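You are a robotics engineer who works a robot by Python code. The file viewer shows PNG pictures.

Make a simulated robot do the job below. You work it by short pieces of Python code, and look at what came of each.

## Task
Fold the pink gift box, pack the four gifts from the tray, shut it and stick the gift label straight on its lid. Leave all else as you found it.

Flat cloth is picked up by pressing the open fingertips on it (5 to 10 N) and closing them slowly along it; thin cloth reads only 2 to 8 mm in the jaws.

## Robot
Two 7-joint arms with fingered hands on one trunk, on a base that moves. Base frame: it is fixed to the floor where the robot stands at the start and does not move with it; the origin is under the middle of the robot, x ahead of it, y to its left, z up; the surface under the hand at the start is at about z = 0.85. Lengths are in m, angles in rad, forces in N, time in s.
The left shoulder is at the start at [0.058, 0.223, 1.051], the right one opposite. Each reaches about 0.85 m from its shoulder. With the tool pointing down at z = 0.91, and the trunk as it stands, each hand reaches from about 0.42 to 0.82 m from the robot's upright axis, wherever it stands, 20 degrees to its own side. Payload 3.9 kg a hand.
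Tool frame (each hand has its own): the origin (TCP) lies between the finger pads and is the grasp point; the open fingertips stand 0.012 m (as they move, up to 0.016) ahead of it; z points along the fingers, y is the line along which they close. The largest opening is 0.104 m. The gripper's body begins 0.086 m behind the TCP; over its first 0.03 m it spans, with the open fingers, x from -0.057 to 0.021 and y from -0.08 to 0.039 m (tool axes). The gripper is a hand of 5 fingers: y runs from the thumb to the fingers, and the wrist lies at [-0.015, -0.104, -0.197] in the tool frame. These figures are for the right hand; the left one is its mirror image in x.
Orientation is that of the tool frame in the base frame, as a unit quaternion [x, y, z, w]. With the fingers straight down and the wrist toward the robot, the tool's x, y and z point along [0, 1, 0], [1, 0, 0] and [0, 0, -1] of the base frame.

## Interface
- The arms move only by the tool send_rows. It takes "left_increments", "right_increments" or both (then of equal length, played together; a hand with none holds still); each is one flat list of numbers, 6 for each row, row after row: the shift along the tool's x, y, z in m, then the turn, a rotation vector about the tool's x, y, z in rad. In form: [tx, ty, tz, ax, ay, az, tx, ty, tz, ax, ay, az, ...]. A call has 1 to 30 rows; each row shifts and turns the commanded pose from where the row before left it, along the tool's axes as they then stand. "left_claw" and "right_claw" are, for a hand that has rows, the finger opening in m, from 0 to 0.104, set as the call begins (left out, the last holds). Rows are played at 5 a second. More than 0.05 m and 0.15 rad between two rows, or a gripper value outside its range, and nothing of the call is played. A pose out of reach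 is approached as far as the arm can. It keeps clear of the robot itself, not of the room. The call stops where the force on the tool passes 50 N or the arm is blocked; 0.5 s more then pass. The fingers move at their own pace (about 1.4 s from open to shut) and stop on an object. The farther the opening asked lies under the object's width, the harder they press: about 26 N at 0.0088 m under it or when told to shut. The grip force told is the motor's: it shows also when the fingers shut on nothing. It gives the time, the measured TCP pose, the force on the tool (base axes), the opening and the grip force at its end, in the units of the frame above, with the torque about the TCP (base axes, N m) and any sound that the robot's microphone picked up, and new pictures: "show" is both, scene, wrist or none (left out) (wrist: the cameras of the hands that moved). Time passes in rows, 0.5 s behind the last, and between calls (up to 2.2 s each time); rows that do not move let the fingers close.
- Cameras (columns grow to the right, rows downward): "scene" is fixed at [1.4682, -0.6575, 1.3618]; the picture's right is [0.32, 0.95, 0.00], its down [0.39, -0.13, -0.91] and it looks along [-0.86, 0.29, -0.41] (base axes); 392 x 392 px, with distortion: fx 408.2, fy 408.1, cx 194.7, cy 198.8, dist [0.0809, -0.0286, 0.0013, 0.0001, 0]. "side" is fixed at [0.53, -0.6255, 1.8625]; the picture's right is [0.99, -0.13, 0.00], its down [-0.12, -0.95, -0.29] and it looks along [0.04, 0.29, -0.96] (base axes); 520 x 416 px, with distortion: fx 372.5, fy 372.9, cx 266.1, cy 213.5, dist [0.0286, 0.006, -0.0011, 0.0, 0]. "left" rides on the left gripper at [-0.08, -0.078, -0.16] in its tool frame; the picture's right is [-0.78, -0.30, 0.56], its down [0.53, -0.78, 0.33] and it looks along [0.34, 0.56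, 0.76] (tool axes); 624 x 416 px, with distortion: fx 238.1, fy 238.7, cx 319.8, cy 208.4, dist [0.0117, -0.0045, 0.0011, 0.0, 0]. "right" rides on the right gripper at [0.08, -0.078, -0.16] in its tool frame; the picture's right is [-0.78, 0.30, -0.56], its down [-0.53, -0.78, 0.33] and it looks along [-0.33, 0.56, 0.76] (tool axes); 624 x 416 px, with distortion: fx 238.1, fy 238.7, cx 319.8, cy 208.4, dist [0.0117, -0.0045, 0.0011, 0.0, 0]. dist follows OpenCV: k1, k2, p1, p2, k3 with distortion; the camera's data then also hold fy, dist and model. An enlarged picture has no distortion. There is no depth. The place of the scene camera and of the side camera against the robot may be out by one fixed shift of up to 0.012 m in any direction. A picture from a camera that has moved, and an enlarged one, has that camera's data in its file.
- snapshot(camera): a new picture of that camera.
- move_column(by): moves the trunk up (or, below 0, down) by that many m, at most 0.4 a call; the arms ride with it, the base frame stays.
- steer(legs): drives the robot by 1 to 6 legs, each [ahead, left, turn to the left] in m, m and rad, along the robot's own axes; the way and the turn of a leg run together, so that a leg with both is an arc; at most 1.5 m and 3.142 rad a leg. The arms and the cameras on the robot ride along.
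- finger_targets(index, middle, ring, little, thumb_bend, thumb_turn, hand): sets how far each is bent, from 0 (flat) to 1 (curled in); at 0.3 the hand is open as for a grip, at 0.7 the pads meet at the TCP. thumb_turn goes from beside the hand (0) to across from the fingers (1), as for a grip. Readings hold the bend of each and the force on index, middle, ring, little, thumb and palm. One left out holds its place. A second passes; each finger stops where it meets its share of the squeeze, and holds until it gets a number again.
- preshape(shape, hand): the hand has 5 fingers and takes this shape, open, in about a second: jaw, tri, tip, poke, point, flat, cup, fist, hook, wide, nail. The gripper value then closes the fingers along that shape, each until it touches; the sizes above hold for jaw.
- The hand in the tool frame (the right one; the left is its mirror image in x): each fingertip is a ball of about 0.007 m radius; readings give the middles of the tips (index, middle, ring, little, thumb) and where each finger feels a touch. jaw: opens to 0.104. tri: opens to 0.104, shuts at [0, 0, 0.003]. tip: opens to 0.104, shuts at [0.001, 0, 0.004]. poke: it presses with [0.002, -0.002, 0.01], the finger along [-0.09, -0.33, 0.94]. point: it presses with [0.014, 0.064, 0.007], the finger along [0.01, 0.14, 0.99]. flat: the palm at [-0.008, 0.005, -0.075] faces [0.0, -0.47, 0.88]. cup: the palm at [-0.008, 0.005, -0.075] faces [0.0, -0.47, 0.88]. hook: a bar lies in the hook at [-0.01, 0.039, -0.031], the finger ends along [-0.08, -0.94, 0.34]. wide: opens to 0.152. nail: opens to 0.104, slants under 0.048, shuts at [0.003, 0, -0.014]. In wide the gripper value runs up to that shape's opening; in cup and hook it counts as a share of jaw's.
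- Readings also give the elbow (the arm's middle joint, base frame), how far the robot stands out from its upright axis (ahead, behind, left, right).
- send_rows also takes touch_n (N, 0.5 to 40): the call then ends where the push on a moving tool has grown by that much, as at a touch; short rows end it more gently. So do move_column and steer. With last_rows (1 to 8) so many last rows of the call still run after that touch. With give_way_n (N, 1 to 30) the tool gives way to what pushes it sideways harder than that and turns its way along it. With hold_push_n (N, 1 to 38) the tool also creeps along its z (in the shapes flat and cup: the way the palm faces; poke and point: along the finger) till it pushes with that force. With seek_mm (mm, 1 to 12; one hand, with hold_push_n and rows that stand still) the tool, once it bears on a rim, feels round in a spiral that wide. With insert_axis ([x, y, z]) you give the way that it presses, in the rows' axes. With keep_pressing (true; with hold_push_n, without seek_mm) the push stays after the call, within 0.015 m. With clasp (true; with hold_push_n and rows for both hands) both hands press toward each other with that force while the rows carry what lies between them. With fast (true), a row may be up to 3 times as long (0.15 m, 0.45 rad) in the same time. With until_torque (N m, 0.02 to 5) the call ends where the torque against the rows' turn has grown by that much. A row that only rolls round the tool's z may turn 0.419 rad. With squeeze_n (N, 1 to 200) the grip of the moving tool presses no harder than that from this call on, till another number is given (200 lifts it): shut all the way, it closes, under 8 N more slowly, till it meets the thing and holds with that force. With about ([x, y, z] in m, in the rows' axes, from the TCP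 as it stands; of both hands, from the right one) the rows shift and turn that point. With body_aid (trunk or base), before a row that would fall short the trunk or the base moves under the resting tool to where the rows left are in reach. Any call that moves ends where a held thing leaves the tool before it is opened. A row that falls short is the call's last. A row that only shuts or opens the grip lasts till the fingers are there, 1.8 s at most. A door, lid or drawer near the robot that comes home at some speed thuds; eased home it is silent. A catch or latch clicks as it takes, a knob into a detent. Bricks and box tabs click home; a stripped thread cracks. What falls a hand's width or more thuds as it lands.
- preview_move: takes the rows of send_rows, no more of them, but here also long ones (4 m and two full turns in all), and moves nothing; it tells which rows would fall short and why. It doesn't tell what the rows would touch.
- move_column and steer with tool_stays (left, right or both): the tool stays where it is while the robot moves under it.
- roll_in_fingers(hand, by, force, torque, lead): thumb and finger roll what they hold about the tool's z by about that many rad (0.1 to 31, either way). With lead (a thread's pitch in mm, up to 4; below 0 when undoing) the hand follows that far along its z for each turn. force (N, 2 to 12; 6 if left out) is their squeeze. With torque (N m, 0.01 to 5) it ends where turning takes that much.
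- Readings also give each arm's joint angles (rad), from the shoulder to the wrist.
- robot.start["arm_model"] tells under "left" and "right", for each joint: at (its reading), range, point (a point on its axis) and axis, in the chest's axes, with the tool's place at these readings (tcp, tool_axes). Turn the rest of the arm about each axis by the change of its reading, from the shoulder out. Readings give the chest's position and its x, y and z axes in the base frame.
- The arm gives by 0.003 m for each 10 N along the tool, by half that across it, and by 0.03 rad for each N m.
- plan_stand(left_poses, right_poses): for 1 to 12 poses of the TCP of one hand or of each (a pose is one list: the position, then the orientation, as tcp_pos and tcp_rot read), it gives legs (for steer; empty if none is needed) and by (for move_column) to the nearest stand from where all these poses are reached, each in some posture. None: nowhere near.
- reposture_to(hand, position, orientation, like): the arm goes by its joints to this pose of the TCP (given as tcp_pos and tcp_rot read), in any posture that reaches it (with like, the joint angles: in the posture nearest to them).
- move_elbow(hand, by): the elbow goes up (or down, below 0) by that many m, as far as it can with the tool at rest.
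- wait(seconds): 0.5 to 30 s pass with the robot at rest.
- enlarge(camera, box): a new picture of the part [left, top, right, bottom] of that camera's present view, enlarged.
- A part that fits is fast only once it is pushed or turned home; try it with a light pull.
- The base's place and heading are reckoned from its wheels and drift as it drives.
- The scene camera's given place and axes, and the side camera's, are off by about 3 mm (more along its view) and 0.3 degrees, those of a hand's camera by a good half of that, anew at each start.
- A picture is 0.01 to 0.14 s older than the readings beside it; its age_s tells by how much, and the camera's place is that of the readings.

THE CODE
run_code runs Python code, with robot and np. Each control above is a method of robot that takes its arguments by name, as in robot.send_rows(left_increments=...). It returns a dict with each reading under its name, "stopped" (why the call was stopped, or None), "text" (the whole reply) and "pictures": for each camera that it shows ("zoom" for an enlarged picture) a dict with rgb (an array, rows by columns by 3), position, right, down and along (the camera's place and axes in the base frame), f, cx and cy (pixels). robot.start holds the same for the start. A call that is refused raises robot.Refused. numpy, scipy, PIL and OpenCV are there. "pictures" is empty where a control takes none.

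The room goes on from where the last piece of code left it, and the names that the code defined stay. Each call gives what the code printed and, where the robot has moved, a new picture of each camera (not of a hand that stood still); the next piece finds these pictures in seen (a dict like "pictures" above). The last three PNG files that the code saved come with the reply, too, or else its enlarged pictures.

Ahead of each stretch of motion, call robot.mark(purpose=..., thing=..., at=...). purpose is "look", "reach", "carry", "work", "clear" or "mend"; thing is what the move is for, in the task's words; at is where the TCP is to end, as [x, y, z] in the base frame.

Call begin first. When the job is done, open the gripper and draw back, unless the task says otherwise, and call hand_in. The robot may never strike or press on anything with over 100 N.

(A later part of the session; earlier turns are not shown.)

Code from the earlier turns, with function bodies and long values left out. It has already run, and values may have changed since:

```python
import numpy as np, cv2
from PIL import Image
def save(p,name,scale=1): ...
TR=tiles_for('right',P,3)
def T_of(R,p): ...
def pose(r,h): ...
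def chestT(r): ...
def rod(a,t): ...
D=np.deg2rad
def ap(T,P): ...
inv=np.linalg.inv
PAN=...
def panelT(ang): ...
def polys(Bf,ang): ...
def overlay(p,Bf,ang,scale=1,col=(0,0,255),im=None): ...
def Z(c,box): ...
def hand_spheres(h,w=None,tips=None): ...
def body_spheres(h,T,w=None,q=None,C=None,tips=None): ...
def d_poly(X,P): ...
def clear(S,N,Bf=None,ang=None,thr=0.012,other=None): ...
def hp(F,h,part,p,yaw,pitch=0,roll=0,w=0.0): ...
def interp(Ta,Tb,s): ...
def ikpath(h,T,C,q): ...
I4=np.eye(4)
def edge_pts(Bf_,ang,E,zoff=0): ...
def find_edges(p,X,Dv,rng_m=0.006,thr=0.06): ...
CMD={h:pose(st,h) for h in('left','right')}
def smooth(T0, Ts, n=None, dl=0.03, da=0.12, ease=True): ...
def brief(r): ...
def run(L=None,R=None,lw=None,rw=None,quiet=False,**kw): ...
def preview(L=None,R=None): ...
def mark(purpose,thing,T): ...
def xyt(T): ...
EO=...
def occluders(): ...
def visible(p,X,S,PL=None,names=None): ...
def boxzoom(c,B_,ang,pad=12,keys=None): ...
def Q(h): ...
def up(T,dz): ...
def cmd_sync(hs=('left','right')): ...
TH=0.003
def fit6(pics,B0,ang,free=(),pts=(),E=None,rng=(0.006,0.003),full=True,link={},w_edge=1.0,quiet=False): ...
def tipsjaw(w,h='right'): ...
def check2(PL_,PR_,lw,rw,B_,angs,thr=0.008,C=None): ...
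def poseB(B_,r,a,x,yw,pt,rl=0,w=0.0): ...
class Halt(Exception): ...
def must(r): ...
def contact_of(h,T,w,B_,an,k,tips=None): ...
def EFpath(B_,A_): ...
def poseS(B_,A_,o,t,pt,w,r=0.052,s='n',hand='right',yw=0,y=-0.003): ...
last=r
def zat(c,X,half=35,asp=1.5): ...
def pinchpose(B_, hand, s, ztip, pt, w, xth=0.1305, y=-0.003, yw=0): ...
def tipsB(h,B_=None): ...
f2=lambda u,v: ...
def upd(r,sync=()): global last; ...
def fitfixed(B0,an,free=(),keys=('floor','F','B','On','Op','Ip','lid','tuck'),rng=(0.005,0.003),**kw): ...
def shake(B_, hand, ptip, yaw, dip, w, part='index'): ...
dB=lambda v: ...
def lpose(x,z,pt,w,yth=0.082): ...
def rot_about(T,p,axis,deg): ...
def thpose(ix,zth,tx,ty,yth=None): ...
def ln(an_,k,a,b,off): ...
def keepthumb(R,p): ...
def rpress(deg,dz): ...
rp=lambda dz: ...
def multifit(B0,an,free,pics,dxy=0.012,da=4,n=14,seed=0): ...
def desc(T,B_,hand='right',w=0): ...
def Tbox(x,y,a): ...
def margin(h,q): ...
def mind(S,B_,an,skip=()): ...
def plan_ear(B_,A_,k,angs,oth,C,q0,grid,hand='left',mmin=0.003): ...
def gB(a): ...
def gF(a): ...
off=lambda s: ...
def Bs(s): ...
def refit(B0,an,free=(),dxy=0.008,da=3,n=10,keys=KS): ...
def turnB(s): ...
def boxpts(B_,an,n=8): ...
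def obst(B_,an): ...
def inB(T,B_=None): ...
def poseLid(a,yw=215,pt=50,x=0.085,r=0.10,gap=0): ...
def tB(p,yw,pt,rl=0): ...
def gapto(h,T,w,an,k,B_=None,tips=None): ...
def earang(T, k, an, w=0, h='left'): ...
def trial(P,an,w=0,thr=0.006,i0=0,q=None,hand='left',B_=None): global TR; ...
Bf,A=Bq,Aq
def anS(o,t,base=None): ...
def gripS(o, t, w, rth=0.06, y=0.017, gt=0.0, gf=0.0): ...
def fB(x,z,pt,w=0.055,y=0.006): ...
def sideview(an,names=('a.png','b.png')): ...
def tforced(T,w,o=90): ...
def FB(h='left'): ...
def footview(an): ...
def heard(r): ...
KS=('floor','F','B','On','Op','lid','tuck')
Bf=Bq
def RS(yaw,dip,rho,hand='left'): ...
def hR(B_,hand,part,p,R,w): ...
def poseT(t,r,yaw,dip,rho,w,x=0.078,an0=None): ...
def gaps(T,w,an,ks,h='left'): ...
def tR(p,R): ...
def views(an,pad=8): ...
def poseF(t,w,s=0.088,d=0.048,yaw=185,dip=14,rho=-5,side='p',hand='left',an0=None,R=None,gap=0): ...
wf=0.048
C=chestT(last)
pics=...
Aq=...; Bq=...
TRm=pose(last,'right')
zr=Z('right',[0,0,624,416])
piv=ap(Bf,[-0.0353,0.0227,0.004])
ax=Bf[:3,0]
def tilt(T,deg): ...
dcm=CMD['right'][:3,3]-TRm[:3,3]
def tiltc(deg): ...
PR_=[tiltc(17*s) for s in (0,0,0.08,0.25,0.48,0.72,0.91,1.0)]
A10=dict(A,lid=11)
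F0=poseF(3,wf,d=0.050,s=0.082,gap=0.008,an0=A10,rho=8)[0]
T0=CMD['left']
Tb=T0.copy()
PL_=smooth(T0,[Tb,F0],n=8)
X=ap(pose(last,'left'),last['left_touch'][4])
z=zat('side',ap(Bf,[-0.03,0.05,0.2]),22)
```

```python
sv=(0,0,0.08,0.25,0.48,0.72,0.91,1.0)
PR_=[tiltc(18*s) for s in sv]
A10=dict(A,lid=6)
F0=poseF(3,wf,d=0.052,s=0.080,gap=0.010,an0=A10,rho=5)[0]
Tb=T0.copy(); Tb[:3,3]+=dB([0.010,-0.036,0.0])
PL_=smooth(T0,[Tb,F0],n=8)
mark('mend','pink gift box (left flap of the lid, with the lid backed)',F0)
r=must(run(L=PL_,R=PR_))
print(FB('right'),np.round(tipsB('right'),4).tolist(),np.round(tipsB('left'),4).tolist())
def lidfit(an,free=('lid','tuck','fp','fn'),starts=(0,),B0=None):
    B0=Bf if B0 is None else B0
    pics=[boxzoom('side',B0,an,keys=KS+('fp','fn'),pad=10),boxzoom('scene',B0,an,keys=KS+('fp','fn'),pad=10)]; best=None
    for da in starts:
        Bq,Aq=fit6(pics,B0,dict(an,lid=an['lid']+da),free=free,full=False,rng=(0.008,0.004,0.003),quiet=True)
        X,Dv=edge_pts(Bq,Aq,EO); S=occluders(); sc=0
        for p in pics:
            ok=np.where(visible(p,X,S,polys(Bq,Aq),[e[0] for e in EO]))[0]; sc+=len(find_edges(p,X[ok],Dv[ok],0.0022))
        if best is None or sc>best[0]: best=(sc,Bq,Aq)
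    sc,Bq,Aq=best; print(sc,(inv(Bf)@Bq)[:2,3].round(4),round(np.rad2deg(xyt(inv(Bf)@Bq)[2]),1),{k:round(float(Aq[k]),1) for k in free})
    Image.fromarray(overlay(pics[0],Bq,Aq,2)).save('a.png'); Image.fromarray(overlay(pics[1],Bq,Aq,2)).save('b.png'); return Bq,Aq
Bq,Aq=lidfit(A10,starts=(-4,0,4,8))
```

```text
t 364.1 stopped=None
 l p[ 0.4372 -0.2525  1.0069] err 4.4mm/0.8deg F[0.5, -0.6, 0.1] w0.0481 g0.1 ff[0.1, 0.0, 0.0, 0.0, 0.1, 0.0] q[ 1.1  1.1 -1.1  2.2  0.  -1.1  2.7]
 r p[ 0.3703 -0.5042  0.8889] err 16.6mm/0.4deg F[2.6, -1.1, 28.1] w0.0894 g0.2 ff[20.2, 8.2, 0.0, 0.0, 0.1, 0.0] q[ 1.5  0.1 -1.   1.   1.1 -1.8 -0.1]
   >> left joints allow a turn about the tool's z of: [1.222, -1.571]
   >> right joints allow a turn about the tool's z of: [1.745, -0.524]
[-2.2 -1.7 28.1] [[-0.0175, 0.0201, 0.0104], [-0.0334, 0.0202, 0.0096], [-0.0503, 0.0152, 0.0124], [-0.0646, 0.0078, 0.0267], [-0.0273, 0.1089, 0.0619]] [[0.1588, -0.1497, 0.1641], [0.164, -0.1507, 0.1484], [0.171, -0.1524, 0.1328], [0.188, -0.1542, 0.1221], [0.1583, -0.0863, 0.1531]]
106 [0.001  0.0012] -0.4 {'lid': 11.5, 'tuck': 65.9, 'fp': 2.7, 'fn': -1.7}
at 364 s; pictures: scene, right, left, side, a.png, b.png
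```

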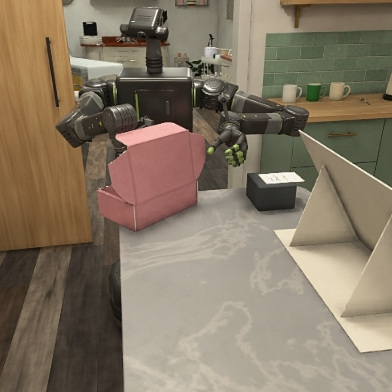

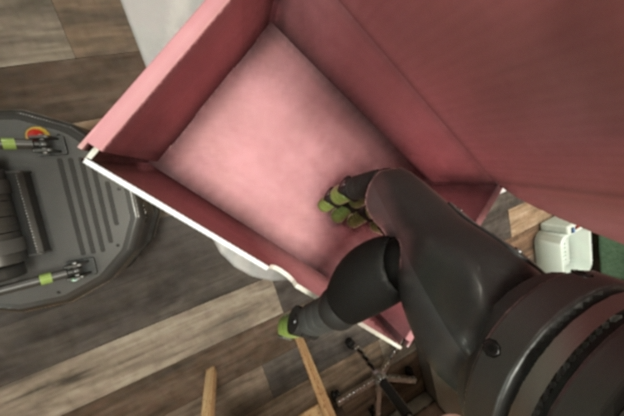

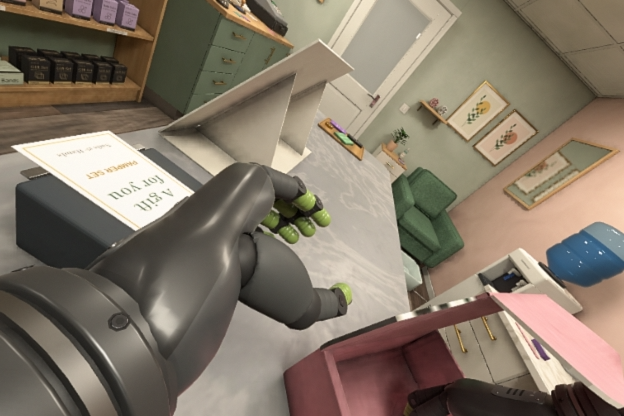

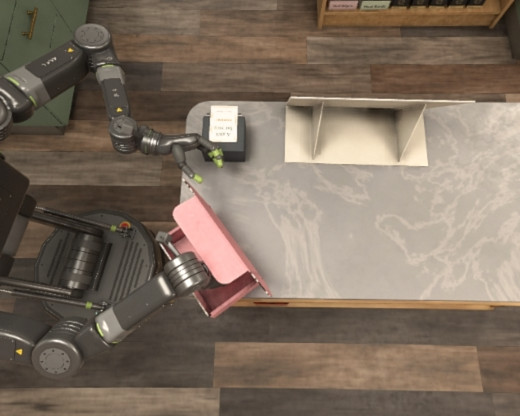

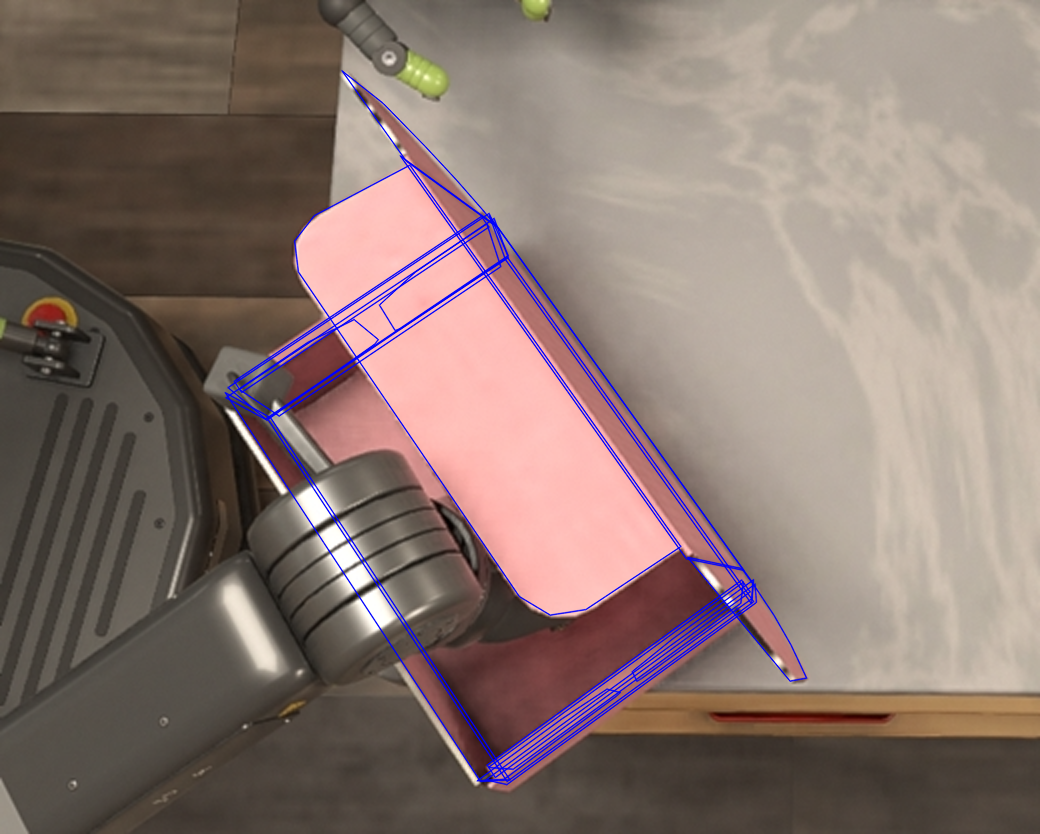

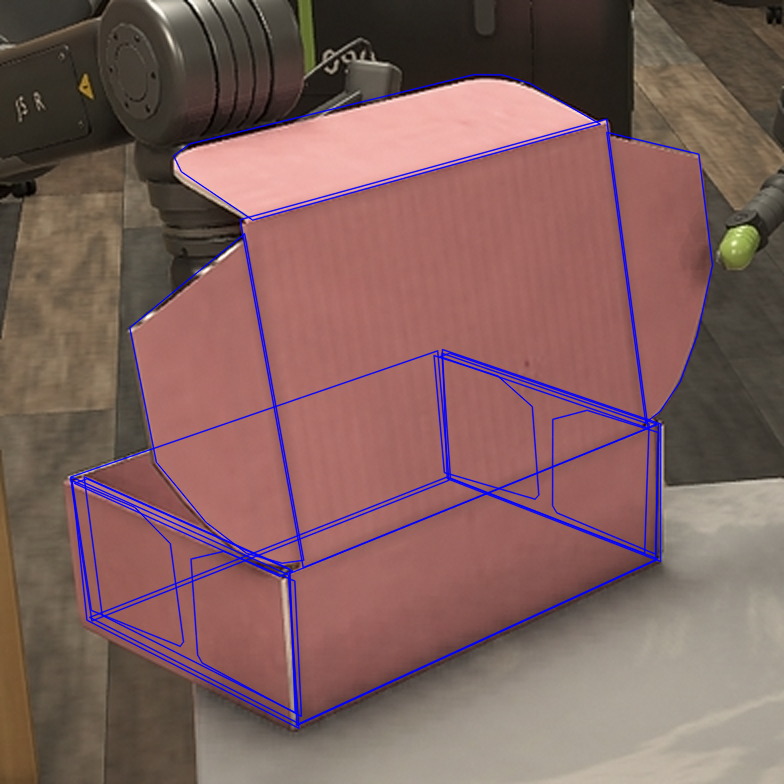

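```python
A.update(lid=12,tuck=66,fp=3,fn=-1)
C=chestT(last); oth=body_spheres('right',pose(last,'right'),None,Q('right'),C,tips=last['right_fingertips'])
FP=[poseF(t,wf,d=d_,s=0.080,an0=dict(A,lid=al),rho=10) for t,d_,al in((8,0.054,12),(32,0.053,14),(60,0.051,14),(90,0.048,13),(120,0.046,11))]
for T,an in FP: print(an['fp'],gaps(T,wf,an,('fp','lid','tuck','Sp')),ap(inv(Bf)@T,tipsjaw(wf,'left')[[0,3,4]]).round(3).tolist())
P6=smooth(CMD['left'],[t for t,_ in FP[:4]],n=11)
oth_=oth; q=trial(P6+[FP[4][0]],dict(A,fp=170),w=wf,thr=0.002); r=preview(L=P6+[FP[4][0]])
if not TR and 'every row' in r['text']:
    mark('work','pink gift box (crease the left flap)',FP[4][0]); r=must(run(L=P6))
    print(FB(),np.round(tipsB('left'),4).tolist()); pics=views(FP[3][1])
```

```text
8 {'fp': 'thumbTip 0', 'lid': 'thumbTip 45', 'tuck': 'thumbTip 84', 'Sp': 'thumbTip 82'} [[0.163, -0.127, 0.171], [0.19, -0.134, 0.128], [0.162, -0.066, 0.155]]
32 {'fp': 'thumbTip 0', 'lid': 'thumbTip 44', 'tuck': 'thumbTip 83', 'Sp': 'thumbTip 75'} [[0.158, -0.103, 0.166], [0.185, -0.11, 0.123], [0.157, -0.042, 0.15]]
60 {'fp': 'thumbTip 0', 'lid': 'indexTip 32', 'tuck': 'indexTip 73', 'Sp': 'ringTip 58'} [[0.141, -0.084, 0.162], [0.169, -0.091, 0.119], [0.141, -0.023, 0.146]]
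90 {'fp': 'thumbTip 0', 'lid': 'indexTip 9', 'tuck': 'index 62', 'Sp': 'littleTip 42'} [[0.117, -0.077, 0.161], [0.144, -0.085, 0.118], [0.117, -0.016, 0.145]]
120 {'fp': 'thumbTip -0', 'lid': 'middleTip 10', 'tuck': 'index 54', 'Sp': 'littleTip 40'} [[0.093, -0.083, 0.164], [0.12, -0.091, 0.121], [0.092, -0.022, 0.148]]
q4max 2.36 []
every row is in reach
t 366.9 stopped=None
 l p[ 0.3943 -0.3234  0.9992] err 2.1mm/0.8deg F[-0.6, 1.5, 0.2] w0.0511 g0.1 ff[0.1, 0.0, 0.1, 0.0, 1.4, 0.1] q[ 1.1  0.9 -1.2  2.3 -0.1 -1.3  2.6]
 r p[ 0.3699 -0.5042  0.8893] err 16.8mm/0.4deg F[1.9, -2.0, 28.3] w0.0908 g0.0 ff[12.7, 15.0, 0.0, 0.1, 0.0, 0.0] q[ 1.5  0.1 -1.   1.   1.1 -1.8 -0.1]
   >> left joints allow a turn about the tool's z of: [3.316, -1.396]
[ 1.6 -0.2  0.2] [[0.1168, -0.077, 0.1589], [0.1219, -0.0794, 0.1434], [0.1289, -0.0826, 0.128], [0.1458, -0.0857, 0.1175], [0.1168, -0.0116, 0.1427]]
at 367 s; pictures: scene, left, side, a.png, b.png
```

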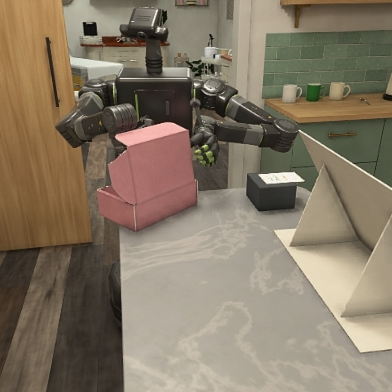

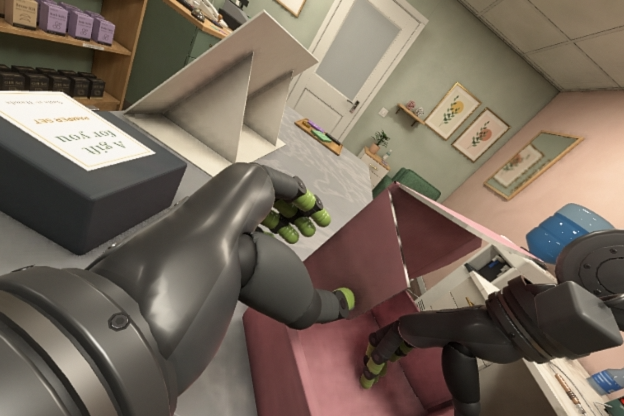

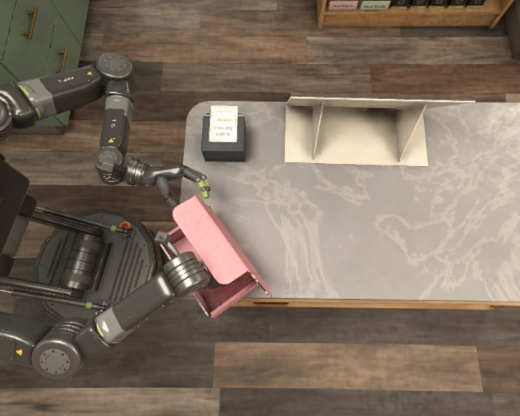

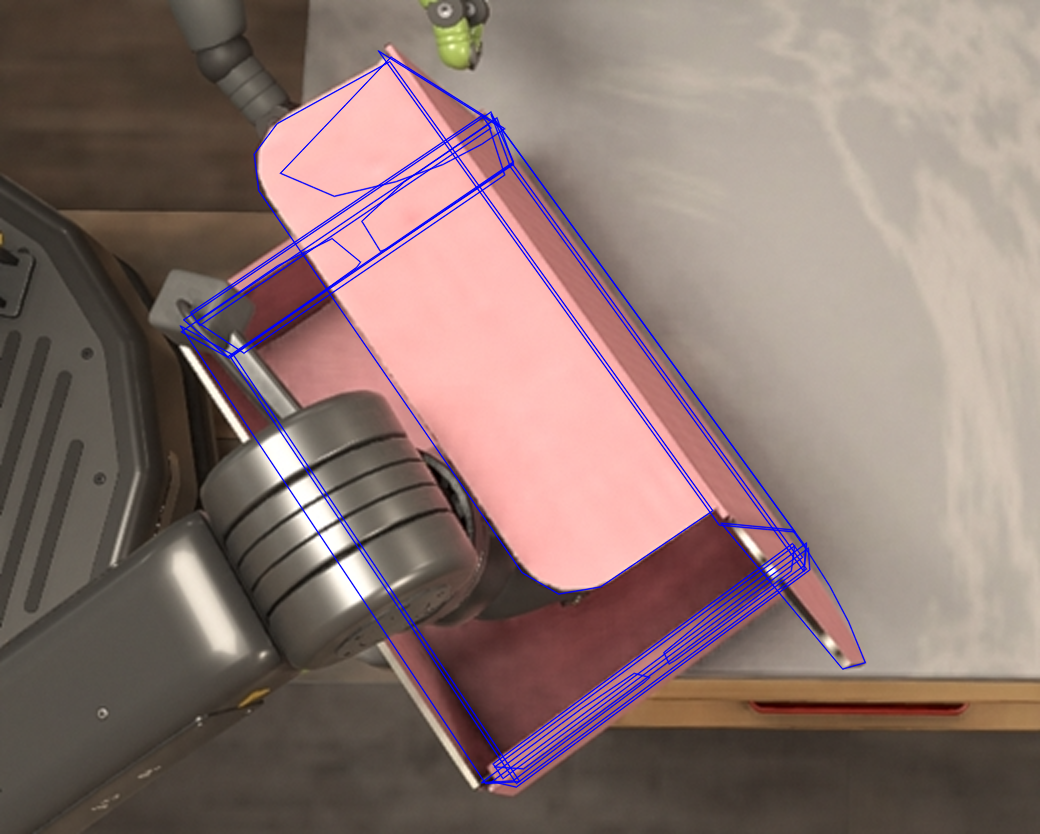

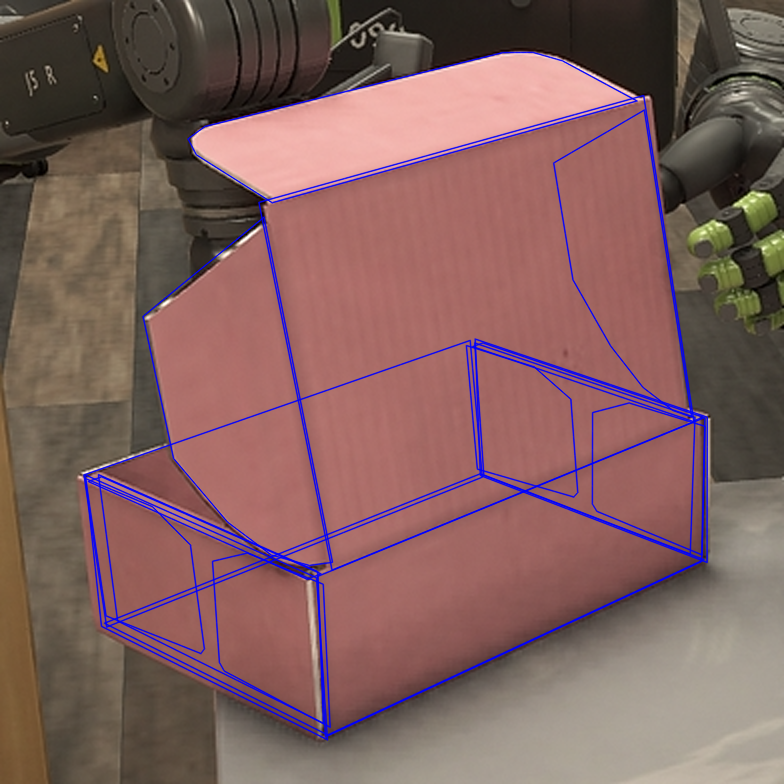

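```python
K1=poseF(124,wf,d=0.047,s=0.080,an0=dict(A,lid=10),rho=9)
K2=poseF(146,0.030,d=0.047,s=0.080,an0=dict(A,lid=8),rho=7); K3=poseF(165,0.015,d=0.047,s=0.080,an0=dict(A,lid=6),rho=5)
for (T,an),w_ in((K1,wf),(K2,0.030),(K3,0.015)): print(gaps(T,w_,an,('fp','lid','tuck','Sp')),ap(inv(Bf)@T,tipsjaw(w_,'left')[[0,3,4]]).round(3).tolist())
r=must(run(L=smooth(CMD['left'],[K1[0]],n=3,ease=False)))
r=must(run(L=[K2[0],K3[0],K3[0]],lw=0.013))
print(FB(),np.round(tipsB('left'),4).tolist(),last.get('left_touch'))
pics=views(K3[1]); zl=Z('left',[240,130,480,340]); Image.fromarray(overlay(zl,Bf,K3[1],2)).save('c.png')
```

```text
{'fp': 'thumbTip -0', 'lid': 'middleTip 10', 'tuck': 'index 54', 'Sp': 'littleTip 40'} [[0.089, -0.085, 0.164], [0.117, -0.092, 0.121], [0.089, -0.024, 0.149]]
{'fp': 'thumbTip -0', 'lid': 'littleTip 2', 'tuck': 'index 46', 'Sp': 'littleTip 38'} [[0.074, -0.081, 0.163], [0.101, -0.085, 0.119], [0.074, -0.037, 0.152]]
{'fp': 'thumbTip 0', 'lid': 'littleTip 0', 'tuck': 'index 43', 'Sp': 'little 39'} [[0.064, -0.082, 0.162], [0.091, -0.085, 0.119], [0.064, -0.052, 0.154]]
t 368.0 stopped=None
 l p[ 0.4148 -0.3457  1.0012] err 3.1mm/0.8deg F[-1.0, 0.9, -0.8] w0.0477 g0.2 ff[0.0, 0.0, 0.1, 0.0, 1.9, 0.1] q[ 1.2  0.8 -1.2  2.2 -0.1 -1.3  2.6]
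 r p[ 0.3701 -0.504   0.8891] err 16.7mm/0.4deg F[2.3, -1.5, 28.5] w0.0896 g0.0 ff[14.4, 13.4, 0.2, 0.1, 0.0, 0.0] q[ 1.5  0.1 -1.   1.   1.1 -1.8 -0.1]
   >> left joints allow a turn about the tool's z of: [3.491, -1.571]
t 369.2 stopped=None
 l p[ 0.4368 -0.3608  1.0038] err 2.6mm/0.5deg F[0.0, -1.4, 0.4] w0.0282 g6.2 ff[0.7, 0.0, 0.4, 0.1, 1.6, 0.1] q[ 1.2  0.7 -1.1  2.1 -0.1 -1.3  2.6]
 r p[ 0.3699 -0.5044  0.8894] err 16.8mm/0.3deg F[0.7, -1.4, 28.8] w0.0912 g0.1 ff[15.3, 13.3, 0.1, 0.0, 0.1, 0.0] q[ 1.5  0.1 -1.   1.   1.1 -1.8 -0.1]
   >> left joints allow a turn about the tool's z of: [3.665, -1.571]
[-1.2  0.7  0.4] [[0.064, -0.0841, 0.1606], [0.0698, -0.0862, 0.1436], [0.0746, -0.0844, 0.1285], [0.0921, -0.0851, 0.1184], [0.0659, -0.044, 0.1514]] [[-0.0064, 0.0128, 0.003], None, None, None, [0.0002, -0.0164, 0.0068]]
at 370 s; pictures: scene, left, side, a.png, b.png, c.png
```

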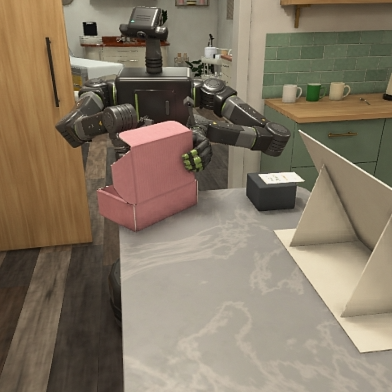

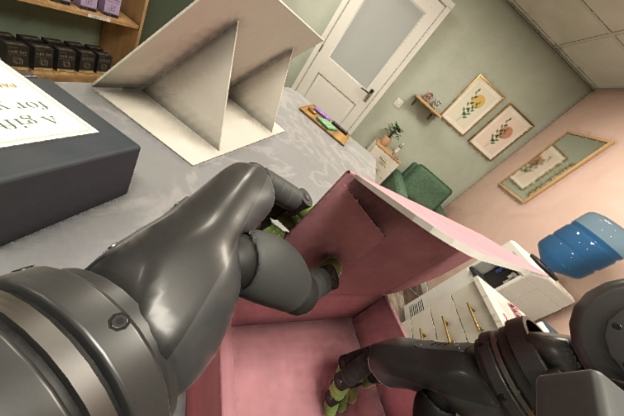

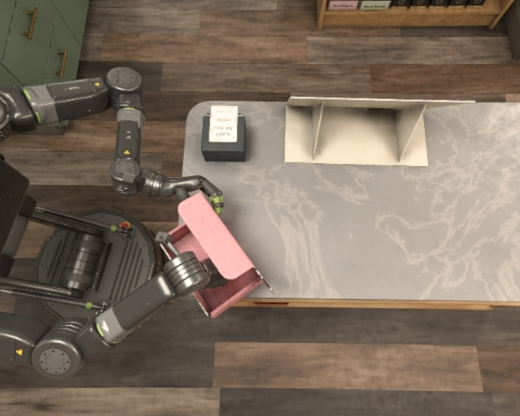

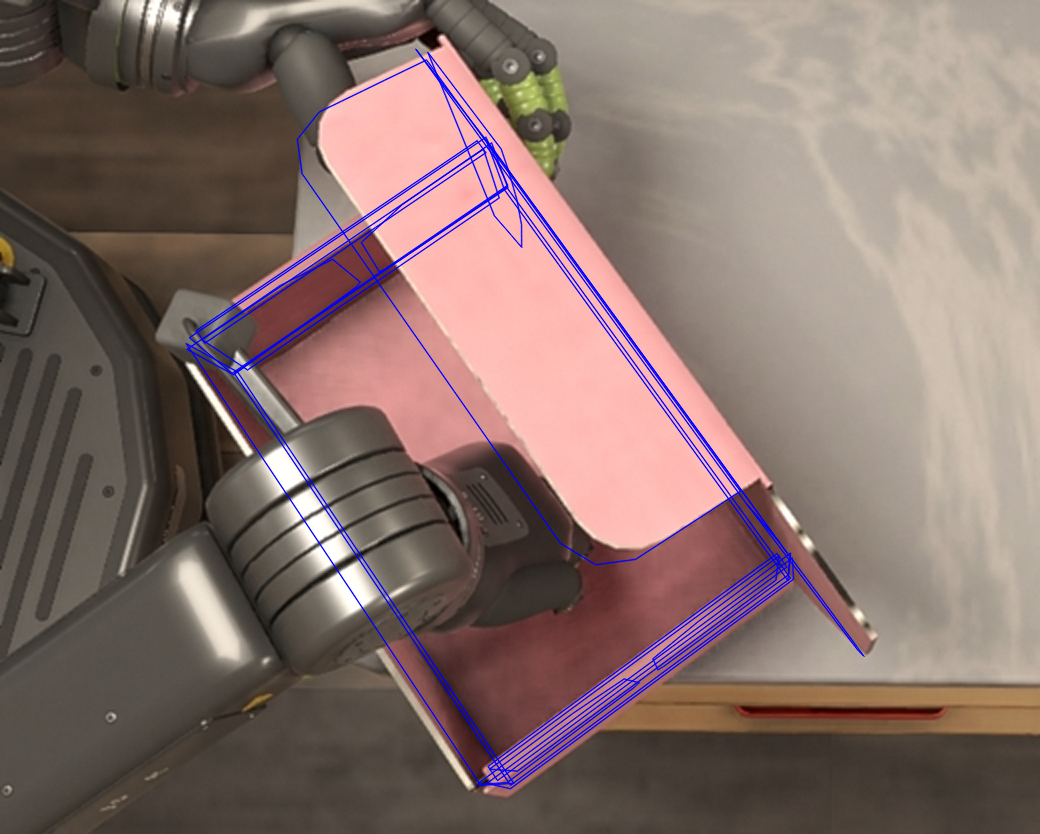

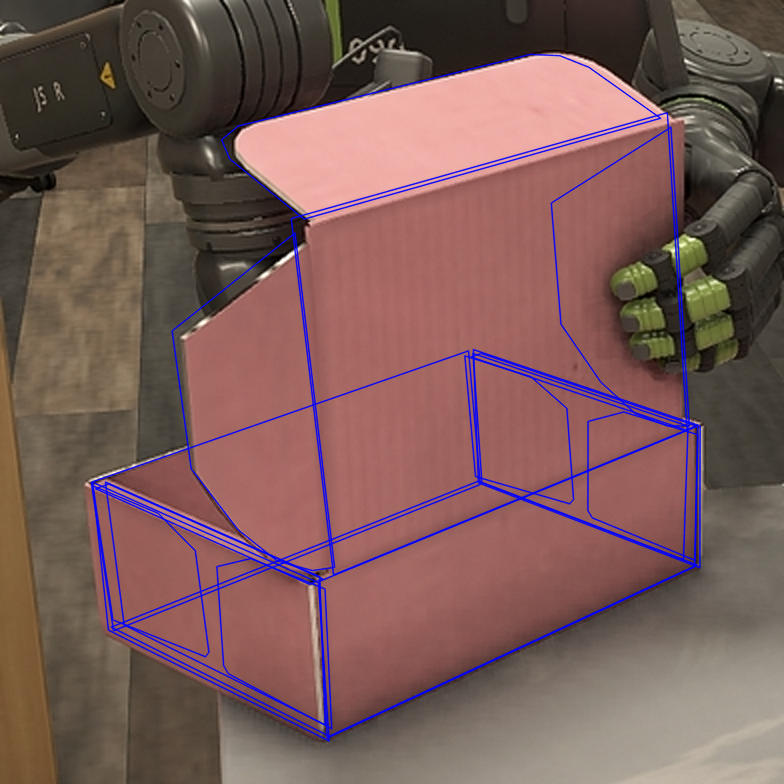

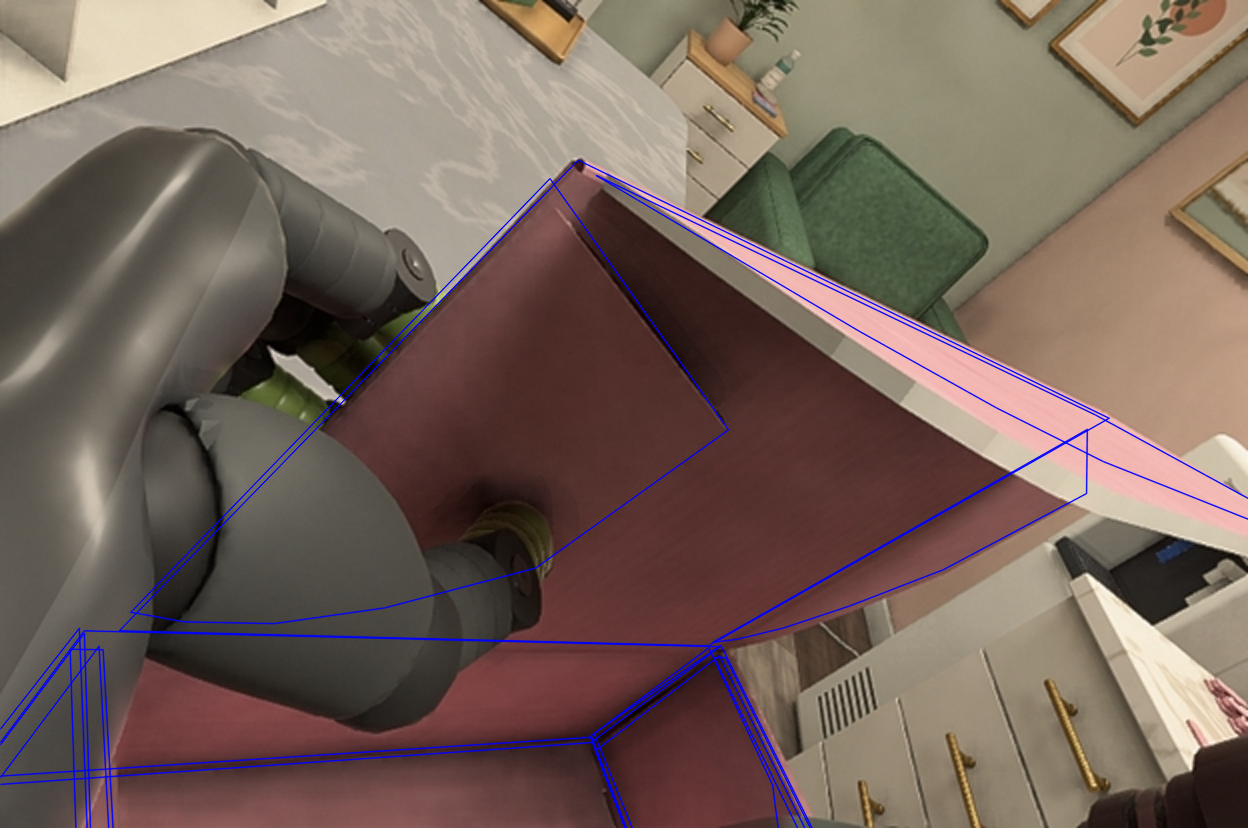

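```python
r=robot.wait(seconds=0.5); upd(r); brief(r)
tp=tipsB('left'); print(np.round(tp,4).tolist(),last.get('left_touch'))
def flapang(h,side,an):
    tp=ap(inv(Bf@panelT(an)['lid']),ap(pose(last,h),last[h+'_fingertips'])); back=tp[:3,2].max()+0.007
    dz=tp[4,2]-back-TH/2; dx=0.1076-abs(tp[4,0]); rr=np.hypot(dx,dz)
    return 180-np.rad2deg(np.arctan2(dz,dx)-np.arcsin(0.009/rr)),back
print(flapang('left','p',dict(A,lid=4)))
zl=Z('left',[240,130,480,340]); Image.fromarray(overlay(zl,Bf,dict(K3[1],lid=4.5),2)).save('c.png')
```

```text
t 370.5 stopped=None
 l p[ 0.4378 -0.3607  1.0033] err 2.9mm/0.5deg F[0.9, -0.4, 0.9] w0.0128 g7.2 ff[4.0, 1.5, 2.4, 0.8, 7.6, 0.0] q[ 1.2  0.7 -1.1  2.1 -0.1 -1.3  2.6]
 r p[ 0.3699 -0.5037  0.8893] err 17.0mm/0.2deg F[1.2, -0.2, 27.9] w0.0902 g0.1 ff[16.5, 12.0, 0.1, 0.1, 0.0, 0.1] q[ 1.5  0.1 -1.   1.   1.1 -1.8 -0.1]
[[0.0642, -0.0765, 0.1591], [0.0693, -0.0773, 0.1421], [0.0753, -0.0777, 0.128], [0.0905, -0.0793, 0.1164], [0.0661, -0.0566, 0.1525]] [[-0.0056, 0.0038, 0.0019], [0.0113, 0.0032, 0.0018], [0.0268, 0.0036, -0.0013], [0.0417, 0.0044, -0.0127], [0.0005, -0.0049, 0.0014]]
(np.float64(176.55207418720838), np.float64(0.004770538531023821))
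at 371 s; pictures: scene, left, side, c.png
```

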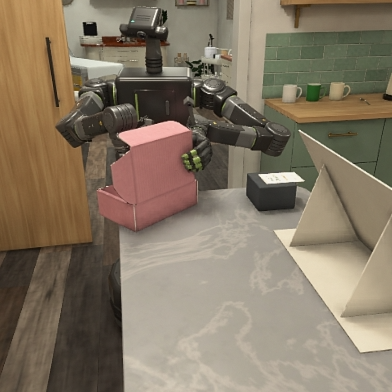

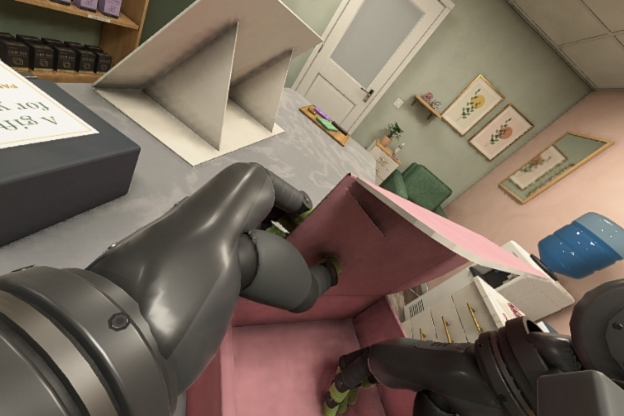

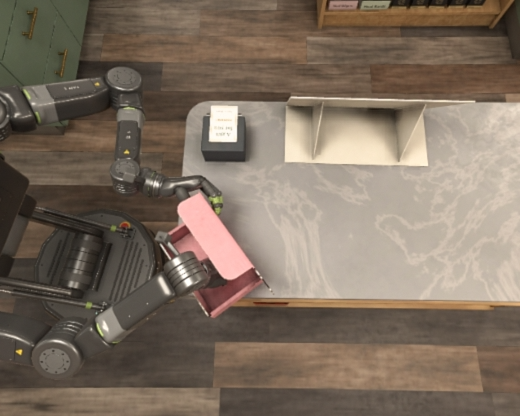

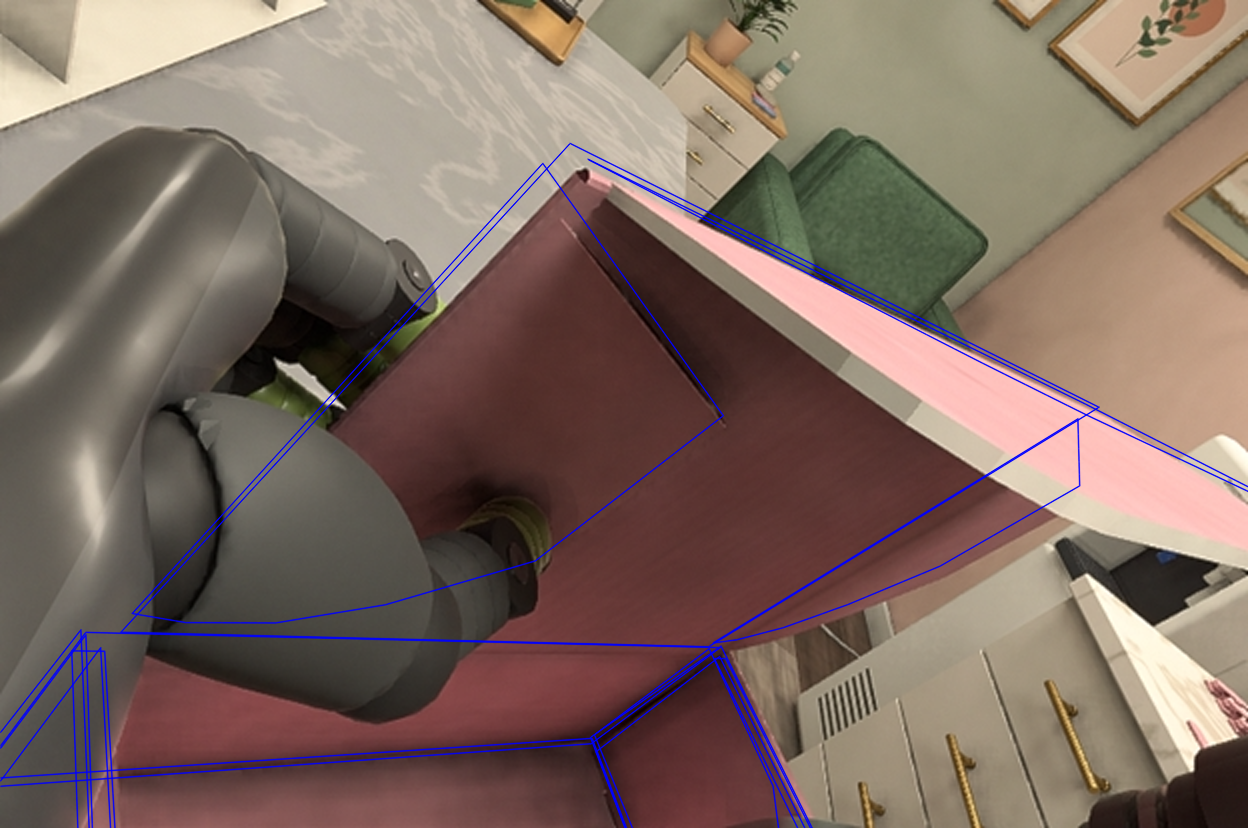

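```python
A.update(lid=6,fp=100)
C=chestT(last)
GLc=hp(I4,'left','tcp',[0.030,0.0785,0.038],-90,16)
qL,e,_=ikpath('left',Bf@GLc,C,Q('left')); oth=body_spheres('left',Bf@GLc,0.001,qL,C); print(qL.round(2),e,clear(*oth,Bf,A,0.012))
def nseq(yaw,dip,rho,B_=None):
    global Bf
    B0=Bf
    if B_ is not None: Bf=B_
    out=[(poseF(t,w_,d=d_,s=0.080,side='n',hand='right',an0=dict(A,lid=al),yaw=yaw,dip=dip,rho=rho,gap=g),w_) for t,d_,al,w_,g in((0,0.054,6,wf,0.012),(32,0.053,9,wf,0),(60,0.051,9,wf,0),(90,0.048,8,wf,0),(124,0.047,6,wf,0),(165,0.047,4,0.015,0))]
    Bf=B0; return out
for yaw,dip,rho in((-10,30,8),(-15,45,8),(-25,45,8),(-20,55,8)):
    print(yaw,dip); q=Q('right')
    for (T,an),w_ in nseq(yaw,dip,rho):
        q,e,er=ikpath('right',T,C,q); print('   ',an['fn'],'ik %.0f/%.0f'%(e*1000,np.rad2deg(er)),q.round(1),clear(*body_spheres('right',T,w_,q,C),Bf,an,0.008,oth))
```

```text
[ 1.82 -0.11 -1.82  1.41  1.04 -1.96  2.24] 1.3597399555105182e-16 ['thumbTip-F -3']
-10 30
    0 ik 108/15 [ 1.6  0.1 -0.4  0.3  1.6 -1.3 -0.2] ['fore-other:cam -4']
    32 ik 86/12 [ 1.5  0.1 -0.3  0.3  1.6 -1.4 -0.3] ['thumbTip-fn 0', 'fore-other:cam 12']
    60 ik 70/10 [ 1.5  0.1 -0.3  0.3  1.5 -1.4 -0.3] ['thumbTip-fn 0', 'fore-other:cam 13']
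    90 ik 55/8 [ 1.5  0.1 -0.3  0.3  1.5 -1.4 -0.3] ['thumbTip-fn -0', 'fore-other:cam 6']
    124 ik 45/6 [ 1.5  0.  -0.3  0.3  1.5 -1.4 -0.2] ['thumbTip-fn -0', 'fore-other:cam -9']
    165 ik 37/5 [ 1.5  0.  -0.3  0.3  1.5 -1.4 -0.2] ['littleTip-lid 0', 'thumbTip-fn 0', 'fore-other:cam -23']
-15 45
    0 ik 90/12 [ 1.6  0.  -0.5  0.3  1.5 -1.2 -0.3] ['upper-other:wrist -0']
    32 ik 67/9 [ 1.6  0.1 -0.5  0.3  1.5 -1.3 -0.3] ['thumbTip-fn -0', 'upper-other:wrist 12']
    60 ik 50/7 [ 1.6  0.1 -0.5  0.3  1.5 -1.3 -0.3] ['thumbTip-fn 0', 'upper-other:wrist 13']
    90 ik 36/5 [ 1.6  0.1 -0.5  0.3  1.5 -1.3 -0.3] ['thumbTip-fn 0', 'upper-other:wrist 8']
    124 ik 26/4 [ 1.6  0.  -0.5  0.3  1.4 -1.3 -0.3] ['thumbTip-fn -0', 'upper-other:wrist -2']
    165 ik 19/3 [ 1.6 -0.  -0.5  0.3  1.4 -1.3 -0.2] ['littleTip-lid -4', 'palm-tuck 2', 'littleTip-fn -4', 'upper-other:wrist -14']
-25 45
    0 ik 72/10 [ 1.6  0.  -0.6  0.3  1.4 -1.1 -0.1] ['thumb-fn 7', 'upper-other:wrist -0']
    32 ik 48/7 [ 1.6  0.1 -0.5  0.3  1.4 -1.2 -0.2] ['thumbTip-fn 0', 'upper-other:wrist 13']
    60 ik 31/4 [ 1.6  0.1 -0.5  0.3  1.4 -1.2 -0.2] ['thumbTip-fn 0', 'upper-other:wrist 15']
    90 ik 17/2 [ 1.6  0.1 -0.5  0.3  1.4 -1.2 -0.2] ['thumbTip-fn 0', 'upper-other:wrist 10']
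    124 ik 7/1 [ 1.6  0.  -0.5  0.3  1.4 -1.2 -0.2] ['middleTip-lid 7', 'thumbTip-fn -0', 'upper-other:wrist -1']
    165 ik 0/0 [ 1.6  0.  -0.5  0.4  1.4 -1.2 -0.1] ['ringTip-lid -6', 'palm-tuck 5', 'ringTip-fn -3', 'upper-other:wrist -11']
-20 55
    0 ik 76/10 [ 1.7  0.  -0.6  0.3  1.4 -1.1 -0.2] ['upper-other:wrist -3']
    32 ik 52/7 [ 1.7  0.1 -0.6  0.3  1.4 -1.2 -0.3] ['thumbTip-fn -0', 'upper-other:wrist 9']
    60 ik 35/5 [ 1.7  0.1 -0.6  0.3  1.4 -1.3 -0.3] ['thumbTip-fn 0', 'upper-other:wrist 10']
    90 ik 21/3 [ 1.7  0.1 -0.6  0.3  1.4 -1.3 -0.3] ['thumbTip-fn 0', 'upper-other:wrist 6']
    124 ik 12/2 [ 1.7  0.  -0.6  0.3  1.4 -1.3 -0.2] ['middleTip-lid 7', 'thumbTip-fn -0', 'upper-other:wrist -4']
    165 ik 5/1 [ 1.7 -0.  -0.6  0.3  1.4 -1.3 -0.2] ['palm-lid -13', 'palm-tuck -9', 'palm-fn -8', 'upper-other:wrist -14']
at 371 s; pictures: none, as the robot has not moved
```

```python
for pt in (8,14,18,22):
    G=hp(Bf,'left','tcp',[0.030,0.0775,0.038],-98,pt); S,N=hand_spheres('left',0); Tk=Bf@panelT(dict(A,F=88))['F']; P=ap(Tk,np.c_[np.array(PAN['F'][3]),np.full(4,-TH/2)]); d=d_poly(ap(G,S[:,:3]),P)-S[:,3]-TH/2
    X=ap(inv(Bf)@G,S[:,:3]); m=(X[:,2]>0.06)&(X[:,1]<0.079)
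    q,e,_=ikpath('left',G,C,Q('left')); print(pt,'gap of upper finger parts %.1f'%(d[m].min()*1000),N[np.where(m)[0][d[m].argmin()]],q.round(2))
Bn=Tbox(-0.095,-0.045,76)
G=hp(I4,'left','tcp',[0.030,0.0775,0.038],-98,14)
qL,e,_=ikpath('left',Bn@G,C,q); oth=body_spheres('left',Bn@G,0.001,qL,C); print(qL.round(2))
for yaw,dip,rho in((-5,14,8),(-10,20,8)):
    print(yaw,dip); q=Q('right')
    for (T,an),w_ in nseq(yaw,dip,rho,Bn):
        q,e,er=ikpath('right',T,C,q); print('   ',an['fn'],'ik %.0f/%.0f'%(e*1000,np.rad2deg(er)),q.round(1),clear(*body_spheres('right',T,w_,q,C),Bn,an,0.008,oth))
```

```text
8 gap of upper finger parts 5.8 little [ 1.69  0.02 -1.6   1.51  0.88 -1.96  2.03]
14 gap of upper finger parts 1.6 index [ 1.74 -0.02 -1.7   1.52  0.88 -1.96  2.1 ]
18 gap of upper finger parts -0.0 index [ 1.77 -0.05 -1.77  1.52  0.88 -1.96  2.15]
22 gap of upper finger parts -1.6 index [ 1.8  -0.08 -1.84  1.52  0.89 -1.96  2.19]
[ 1.87  0.77 -1.87  1.99  0.72 -0.99  1.36]
-5 14
    0 ik 0/0 [ 1.2  0.3 -0.4  1.   1.5 -0.7  0.4] []
    32 ik 0/0 [ 1.1  0.4 -0.5  1.3  1.4 -0.7  0.7] ['thumbTip-fn -0']
    60 ik 0/0 [ 1.   0.4 -0.5  1.4  1.3 -0.7  0.8] ['thumbTip-fn 0']
    90 ik 0/0 [ 1.   0.4 -0.5  1.4  1.2 -0.6  0.9] ['thumbTip-fn -0']
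    124 ik 0/0 [ 1.1  0.3 -0.6  1.3  1.2 -0.6  0.9] ['thumbTip-fn 0']
    165 ik 0/0 [ 1.1  0.2 -0.6  1.3  1.2 -0.6  0.9] ['indexTip-lid 0', 'thumbTip-fn -0']
-10 20
    0 ik 0/0 [ 1.2  0.3 -0.5  1.1  1.3 -0.7  0.7] []
    32 ik 0/0 [ 1.1  0.4 -0.6  1.4  1.2 -0.7  0.9] ['thumbTip-fn -0']
    60 ik 0/0 [ 1.1  0.4 -0.6  1.5  1.1 -0.7  1. ] ['thumbTip-fn 0']
    90 ik 0/0 [ 1.1  0.4 -0.6  1.5  1.  -0.7  1.1] ['thumbTip-fn -0']
    124 ik 0/0 [ 1.1  0.3 -0.6  1.4  0.9 -0.7  1.2] ['thumbTip-fn 0']
    165 ik 0/0 [ 1.1  0.3 -0.6  1.4  0.9 -0.7  1.2] ['indexTip-lid 0', 'thumbTip-fn -0']
at 371 s; pictures: none, as the robot has not moved
```

```python
cmd_sync(('right',)); TRm=pose(last,'right')
G=hp(I4,'left','tcp',[0.030,0.0775,0.038],-98,14); wl=0.046
K95=poseF(96,wl,d=0.047,s=0.080,an0=dict(A,lid=8),rho=8,gap=0.004)[0]
K1b=poseF(128,wl,d=0.047,s=0.080,an0=dict(A,lid=7),rho=7)[0]
ExL=K95.copy(); ExL[:3,3]+=dB([0.030,0.012,0.002])
Gup=Bf@G; Gup=up(Gup,0.066); 
M1=interp(ExL,Gup,0.45); M1[:3,3]=ap(Bf,[0.150,0.055,0.150]); M2=interp(ExL,Gup,0.85); M2[:3,3]=ap(Bf,[0.075,0.082,0.122])
PL_=[K2[0],interp(K2[0],K1b,0.7),K1b]+smooth(K1b,[K95,ExL,M1,M2,Gup,Bf@G],n=26)
# right: stand up, rise, leave
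R1=hp(Bf,'right','middle',[-0.036,0.030,0.022],-88,-16,w=0.09); R2=hp(Bf,'right','middle',[-0.040,0.045,0.095],-88,0,w=0.09); R3=hp(Bf,'right','middle',[-0.11,0.10,0.16],-85,8,w=0.07)
NS=nseq(-6,15,8,Bn); RW=NS[0][0][0].copy(); RW[:3,3]+=Bn[:3,:3]@np.array([-0.085,0.03,0.02])
PR_=[CMD['right']]*4+[interp(CMD['right'],TRm,0.6),up(TRm,0.002)]+smooth(up(TRm,0.002),[R1,R2,R3,RW],n=23)
print(len(PL_),len(PR_),inB(RW))
check2(PL_,PR_,wl,0.09,Bf,lambda i:dict(A,fp=175 if i<7 else 100,lid=7),0.006)
r=preview(L=PL_,R=PR_)
```

```text
right cmd-meas [ -4.2  -5.1 -15.6]
29 29 ([-0.2046, 0.057, 0.1825], 'yaw -118', 'pitch 27')
0 L [] R ['middleTip-table -13', 'middle-floor -6', 'thumb-F -9', 'wrist-tuck 2'] err 0 0
1 L [] R ['middleTip-table -13', 'middle-floor -6', 'thumb-F -9', 'wrist-tuck 2'] err 0 0
2 L [] R ['middleTip-table -13', 'middle-floor -6', 'thumb-F -9', 'wrist-tuck 2'] err 0 0
3 L [] R ['middleTip-table -13', 'middle-floor -6', 'thumb-F -9', 'wrist-tuck 2'] err 0 0
4 L ['indexTip-lid 5', 'indexTip-fp 5'] R ['middleTip-table -4', 'middleTip-floor -7', 'thumb-F -2', 'wrist-tuck -1'] err 0 0
5 L [] R ['middleTip-table 4', 'middleTip-floor 1', 'thumb-F 2', 'wrist-tuck -2'] err 0 0
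6 L [] R ['middleTip-floor 4'] err 0 0
9 L [] R [] err 3 0
10 L [] R [] err 7 0
11 L [] R [] err 8 0
12 L [] R [] err 4 0
17 L [] R [] err 4 0
18 L [] R [] err 9 0
19 L [] R [] err 14 0
20 L [] R [] err 19 0
21 L [] R [] err 24 0
22 L [] R [] err 27 0
23 L [] R [] err 29 0
24 L [] R [] err 29 0
25 L [] R [] err 25 0
26 L [] R [] err 20 0
27 L [] R [] err 15 0
28 L [] R [] err 9 0
left hand would fall short: row 12 (row 12: joint 4 at its end (1 is at the shoulder); short by 0.015 m and 0.07 rad; another posture of the arm reaches the last pose; with body_aid the robot looks for a place from which the rows are in reach)
at 371 s; pictures: scene, side
```

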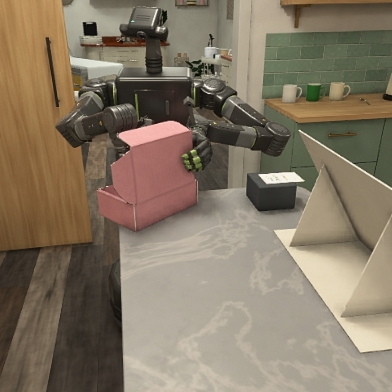

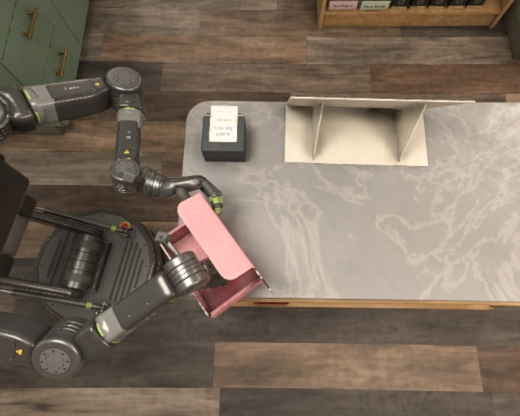

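```python
wl=0.056
def lpath(gy,pt,y1):
    G=hp(I4,'left','tcp',[0.032,0.076,0.038],gy,pt)
    K95=poseF(96,wl,d=0.047,s=0.080,an0=dict(A,lid=8),rho=8,gap=0.004,yaw=182,dip=20)[0]
    K1b=poseF(128,wl,d=0.047,s=0.080,an0=dict(A,lid=7),rho=7)[0]
    ExL=tR([0.150,-0.030,0.152],RS(180,36,12))
    M1=hp(Bf,'left','tcp',[0.150,0.040,0.135],y1,14,-22); M2=hp(Bf,'left','tcp',[0.085,0.072,0.114],gy-12,pt,-5); Gup=hp(Bf,'left','tcp',[0.040,0.076,0.094],gy-5,pt)
    return [K2[0],interp(K2[0],K1b,0.7),K1b]+smooth(K1b,[K95,ExL,M1,M2,Gup,Bf@G],n=26),G
oth=body_spheres('right',RW,0.09,None,None)
for gy,pt,y1 in((-108,12,235),(-112,14,230),(-112,14,245)):
    PL_,G=lpath(gy,pt,y1); print(gy,pt,y1,inB(PL_[10]),inB(PL_[14])); trial(PL_,lambda i:dict(A,fp=175 if i<7 else 100,lid=7),w=wl,thr=0.005,i0=3); r=preview(L=PL_)
```

```text
-108 12 235 ([0.1546, -0.0199, 0.1504], 'yaw -113', 'pitch 16') ([0.1604, 0.0202, 0.1429], 'yaw -120', 'pitch 16')
q4max 2.42 []
every row is in reach
-112 14 230 ([0.1551, -0.0187, 0.1502], 'yaw -114', 'pitch 17') ([0.1607, 0.0197, 0.1431], 'yaw -123', 'pitch 16')
q4max 2.42 []
every row is in reach
-112 14 245 ([0.1543, -0.0203, 0.1505], 'yaw -111', 'pitch 16') ([0.1594, 0.0234, 0.1419], 'yaw -113', 'pitch 15')
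q4max 2.41 []
every row is in reach
at 371 s; pictures: scene, side
```

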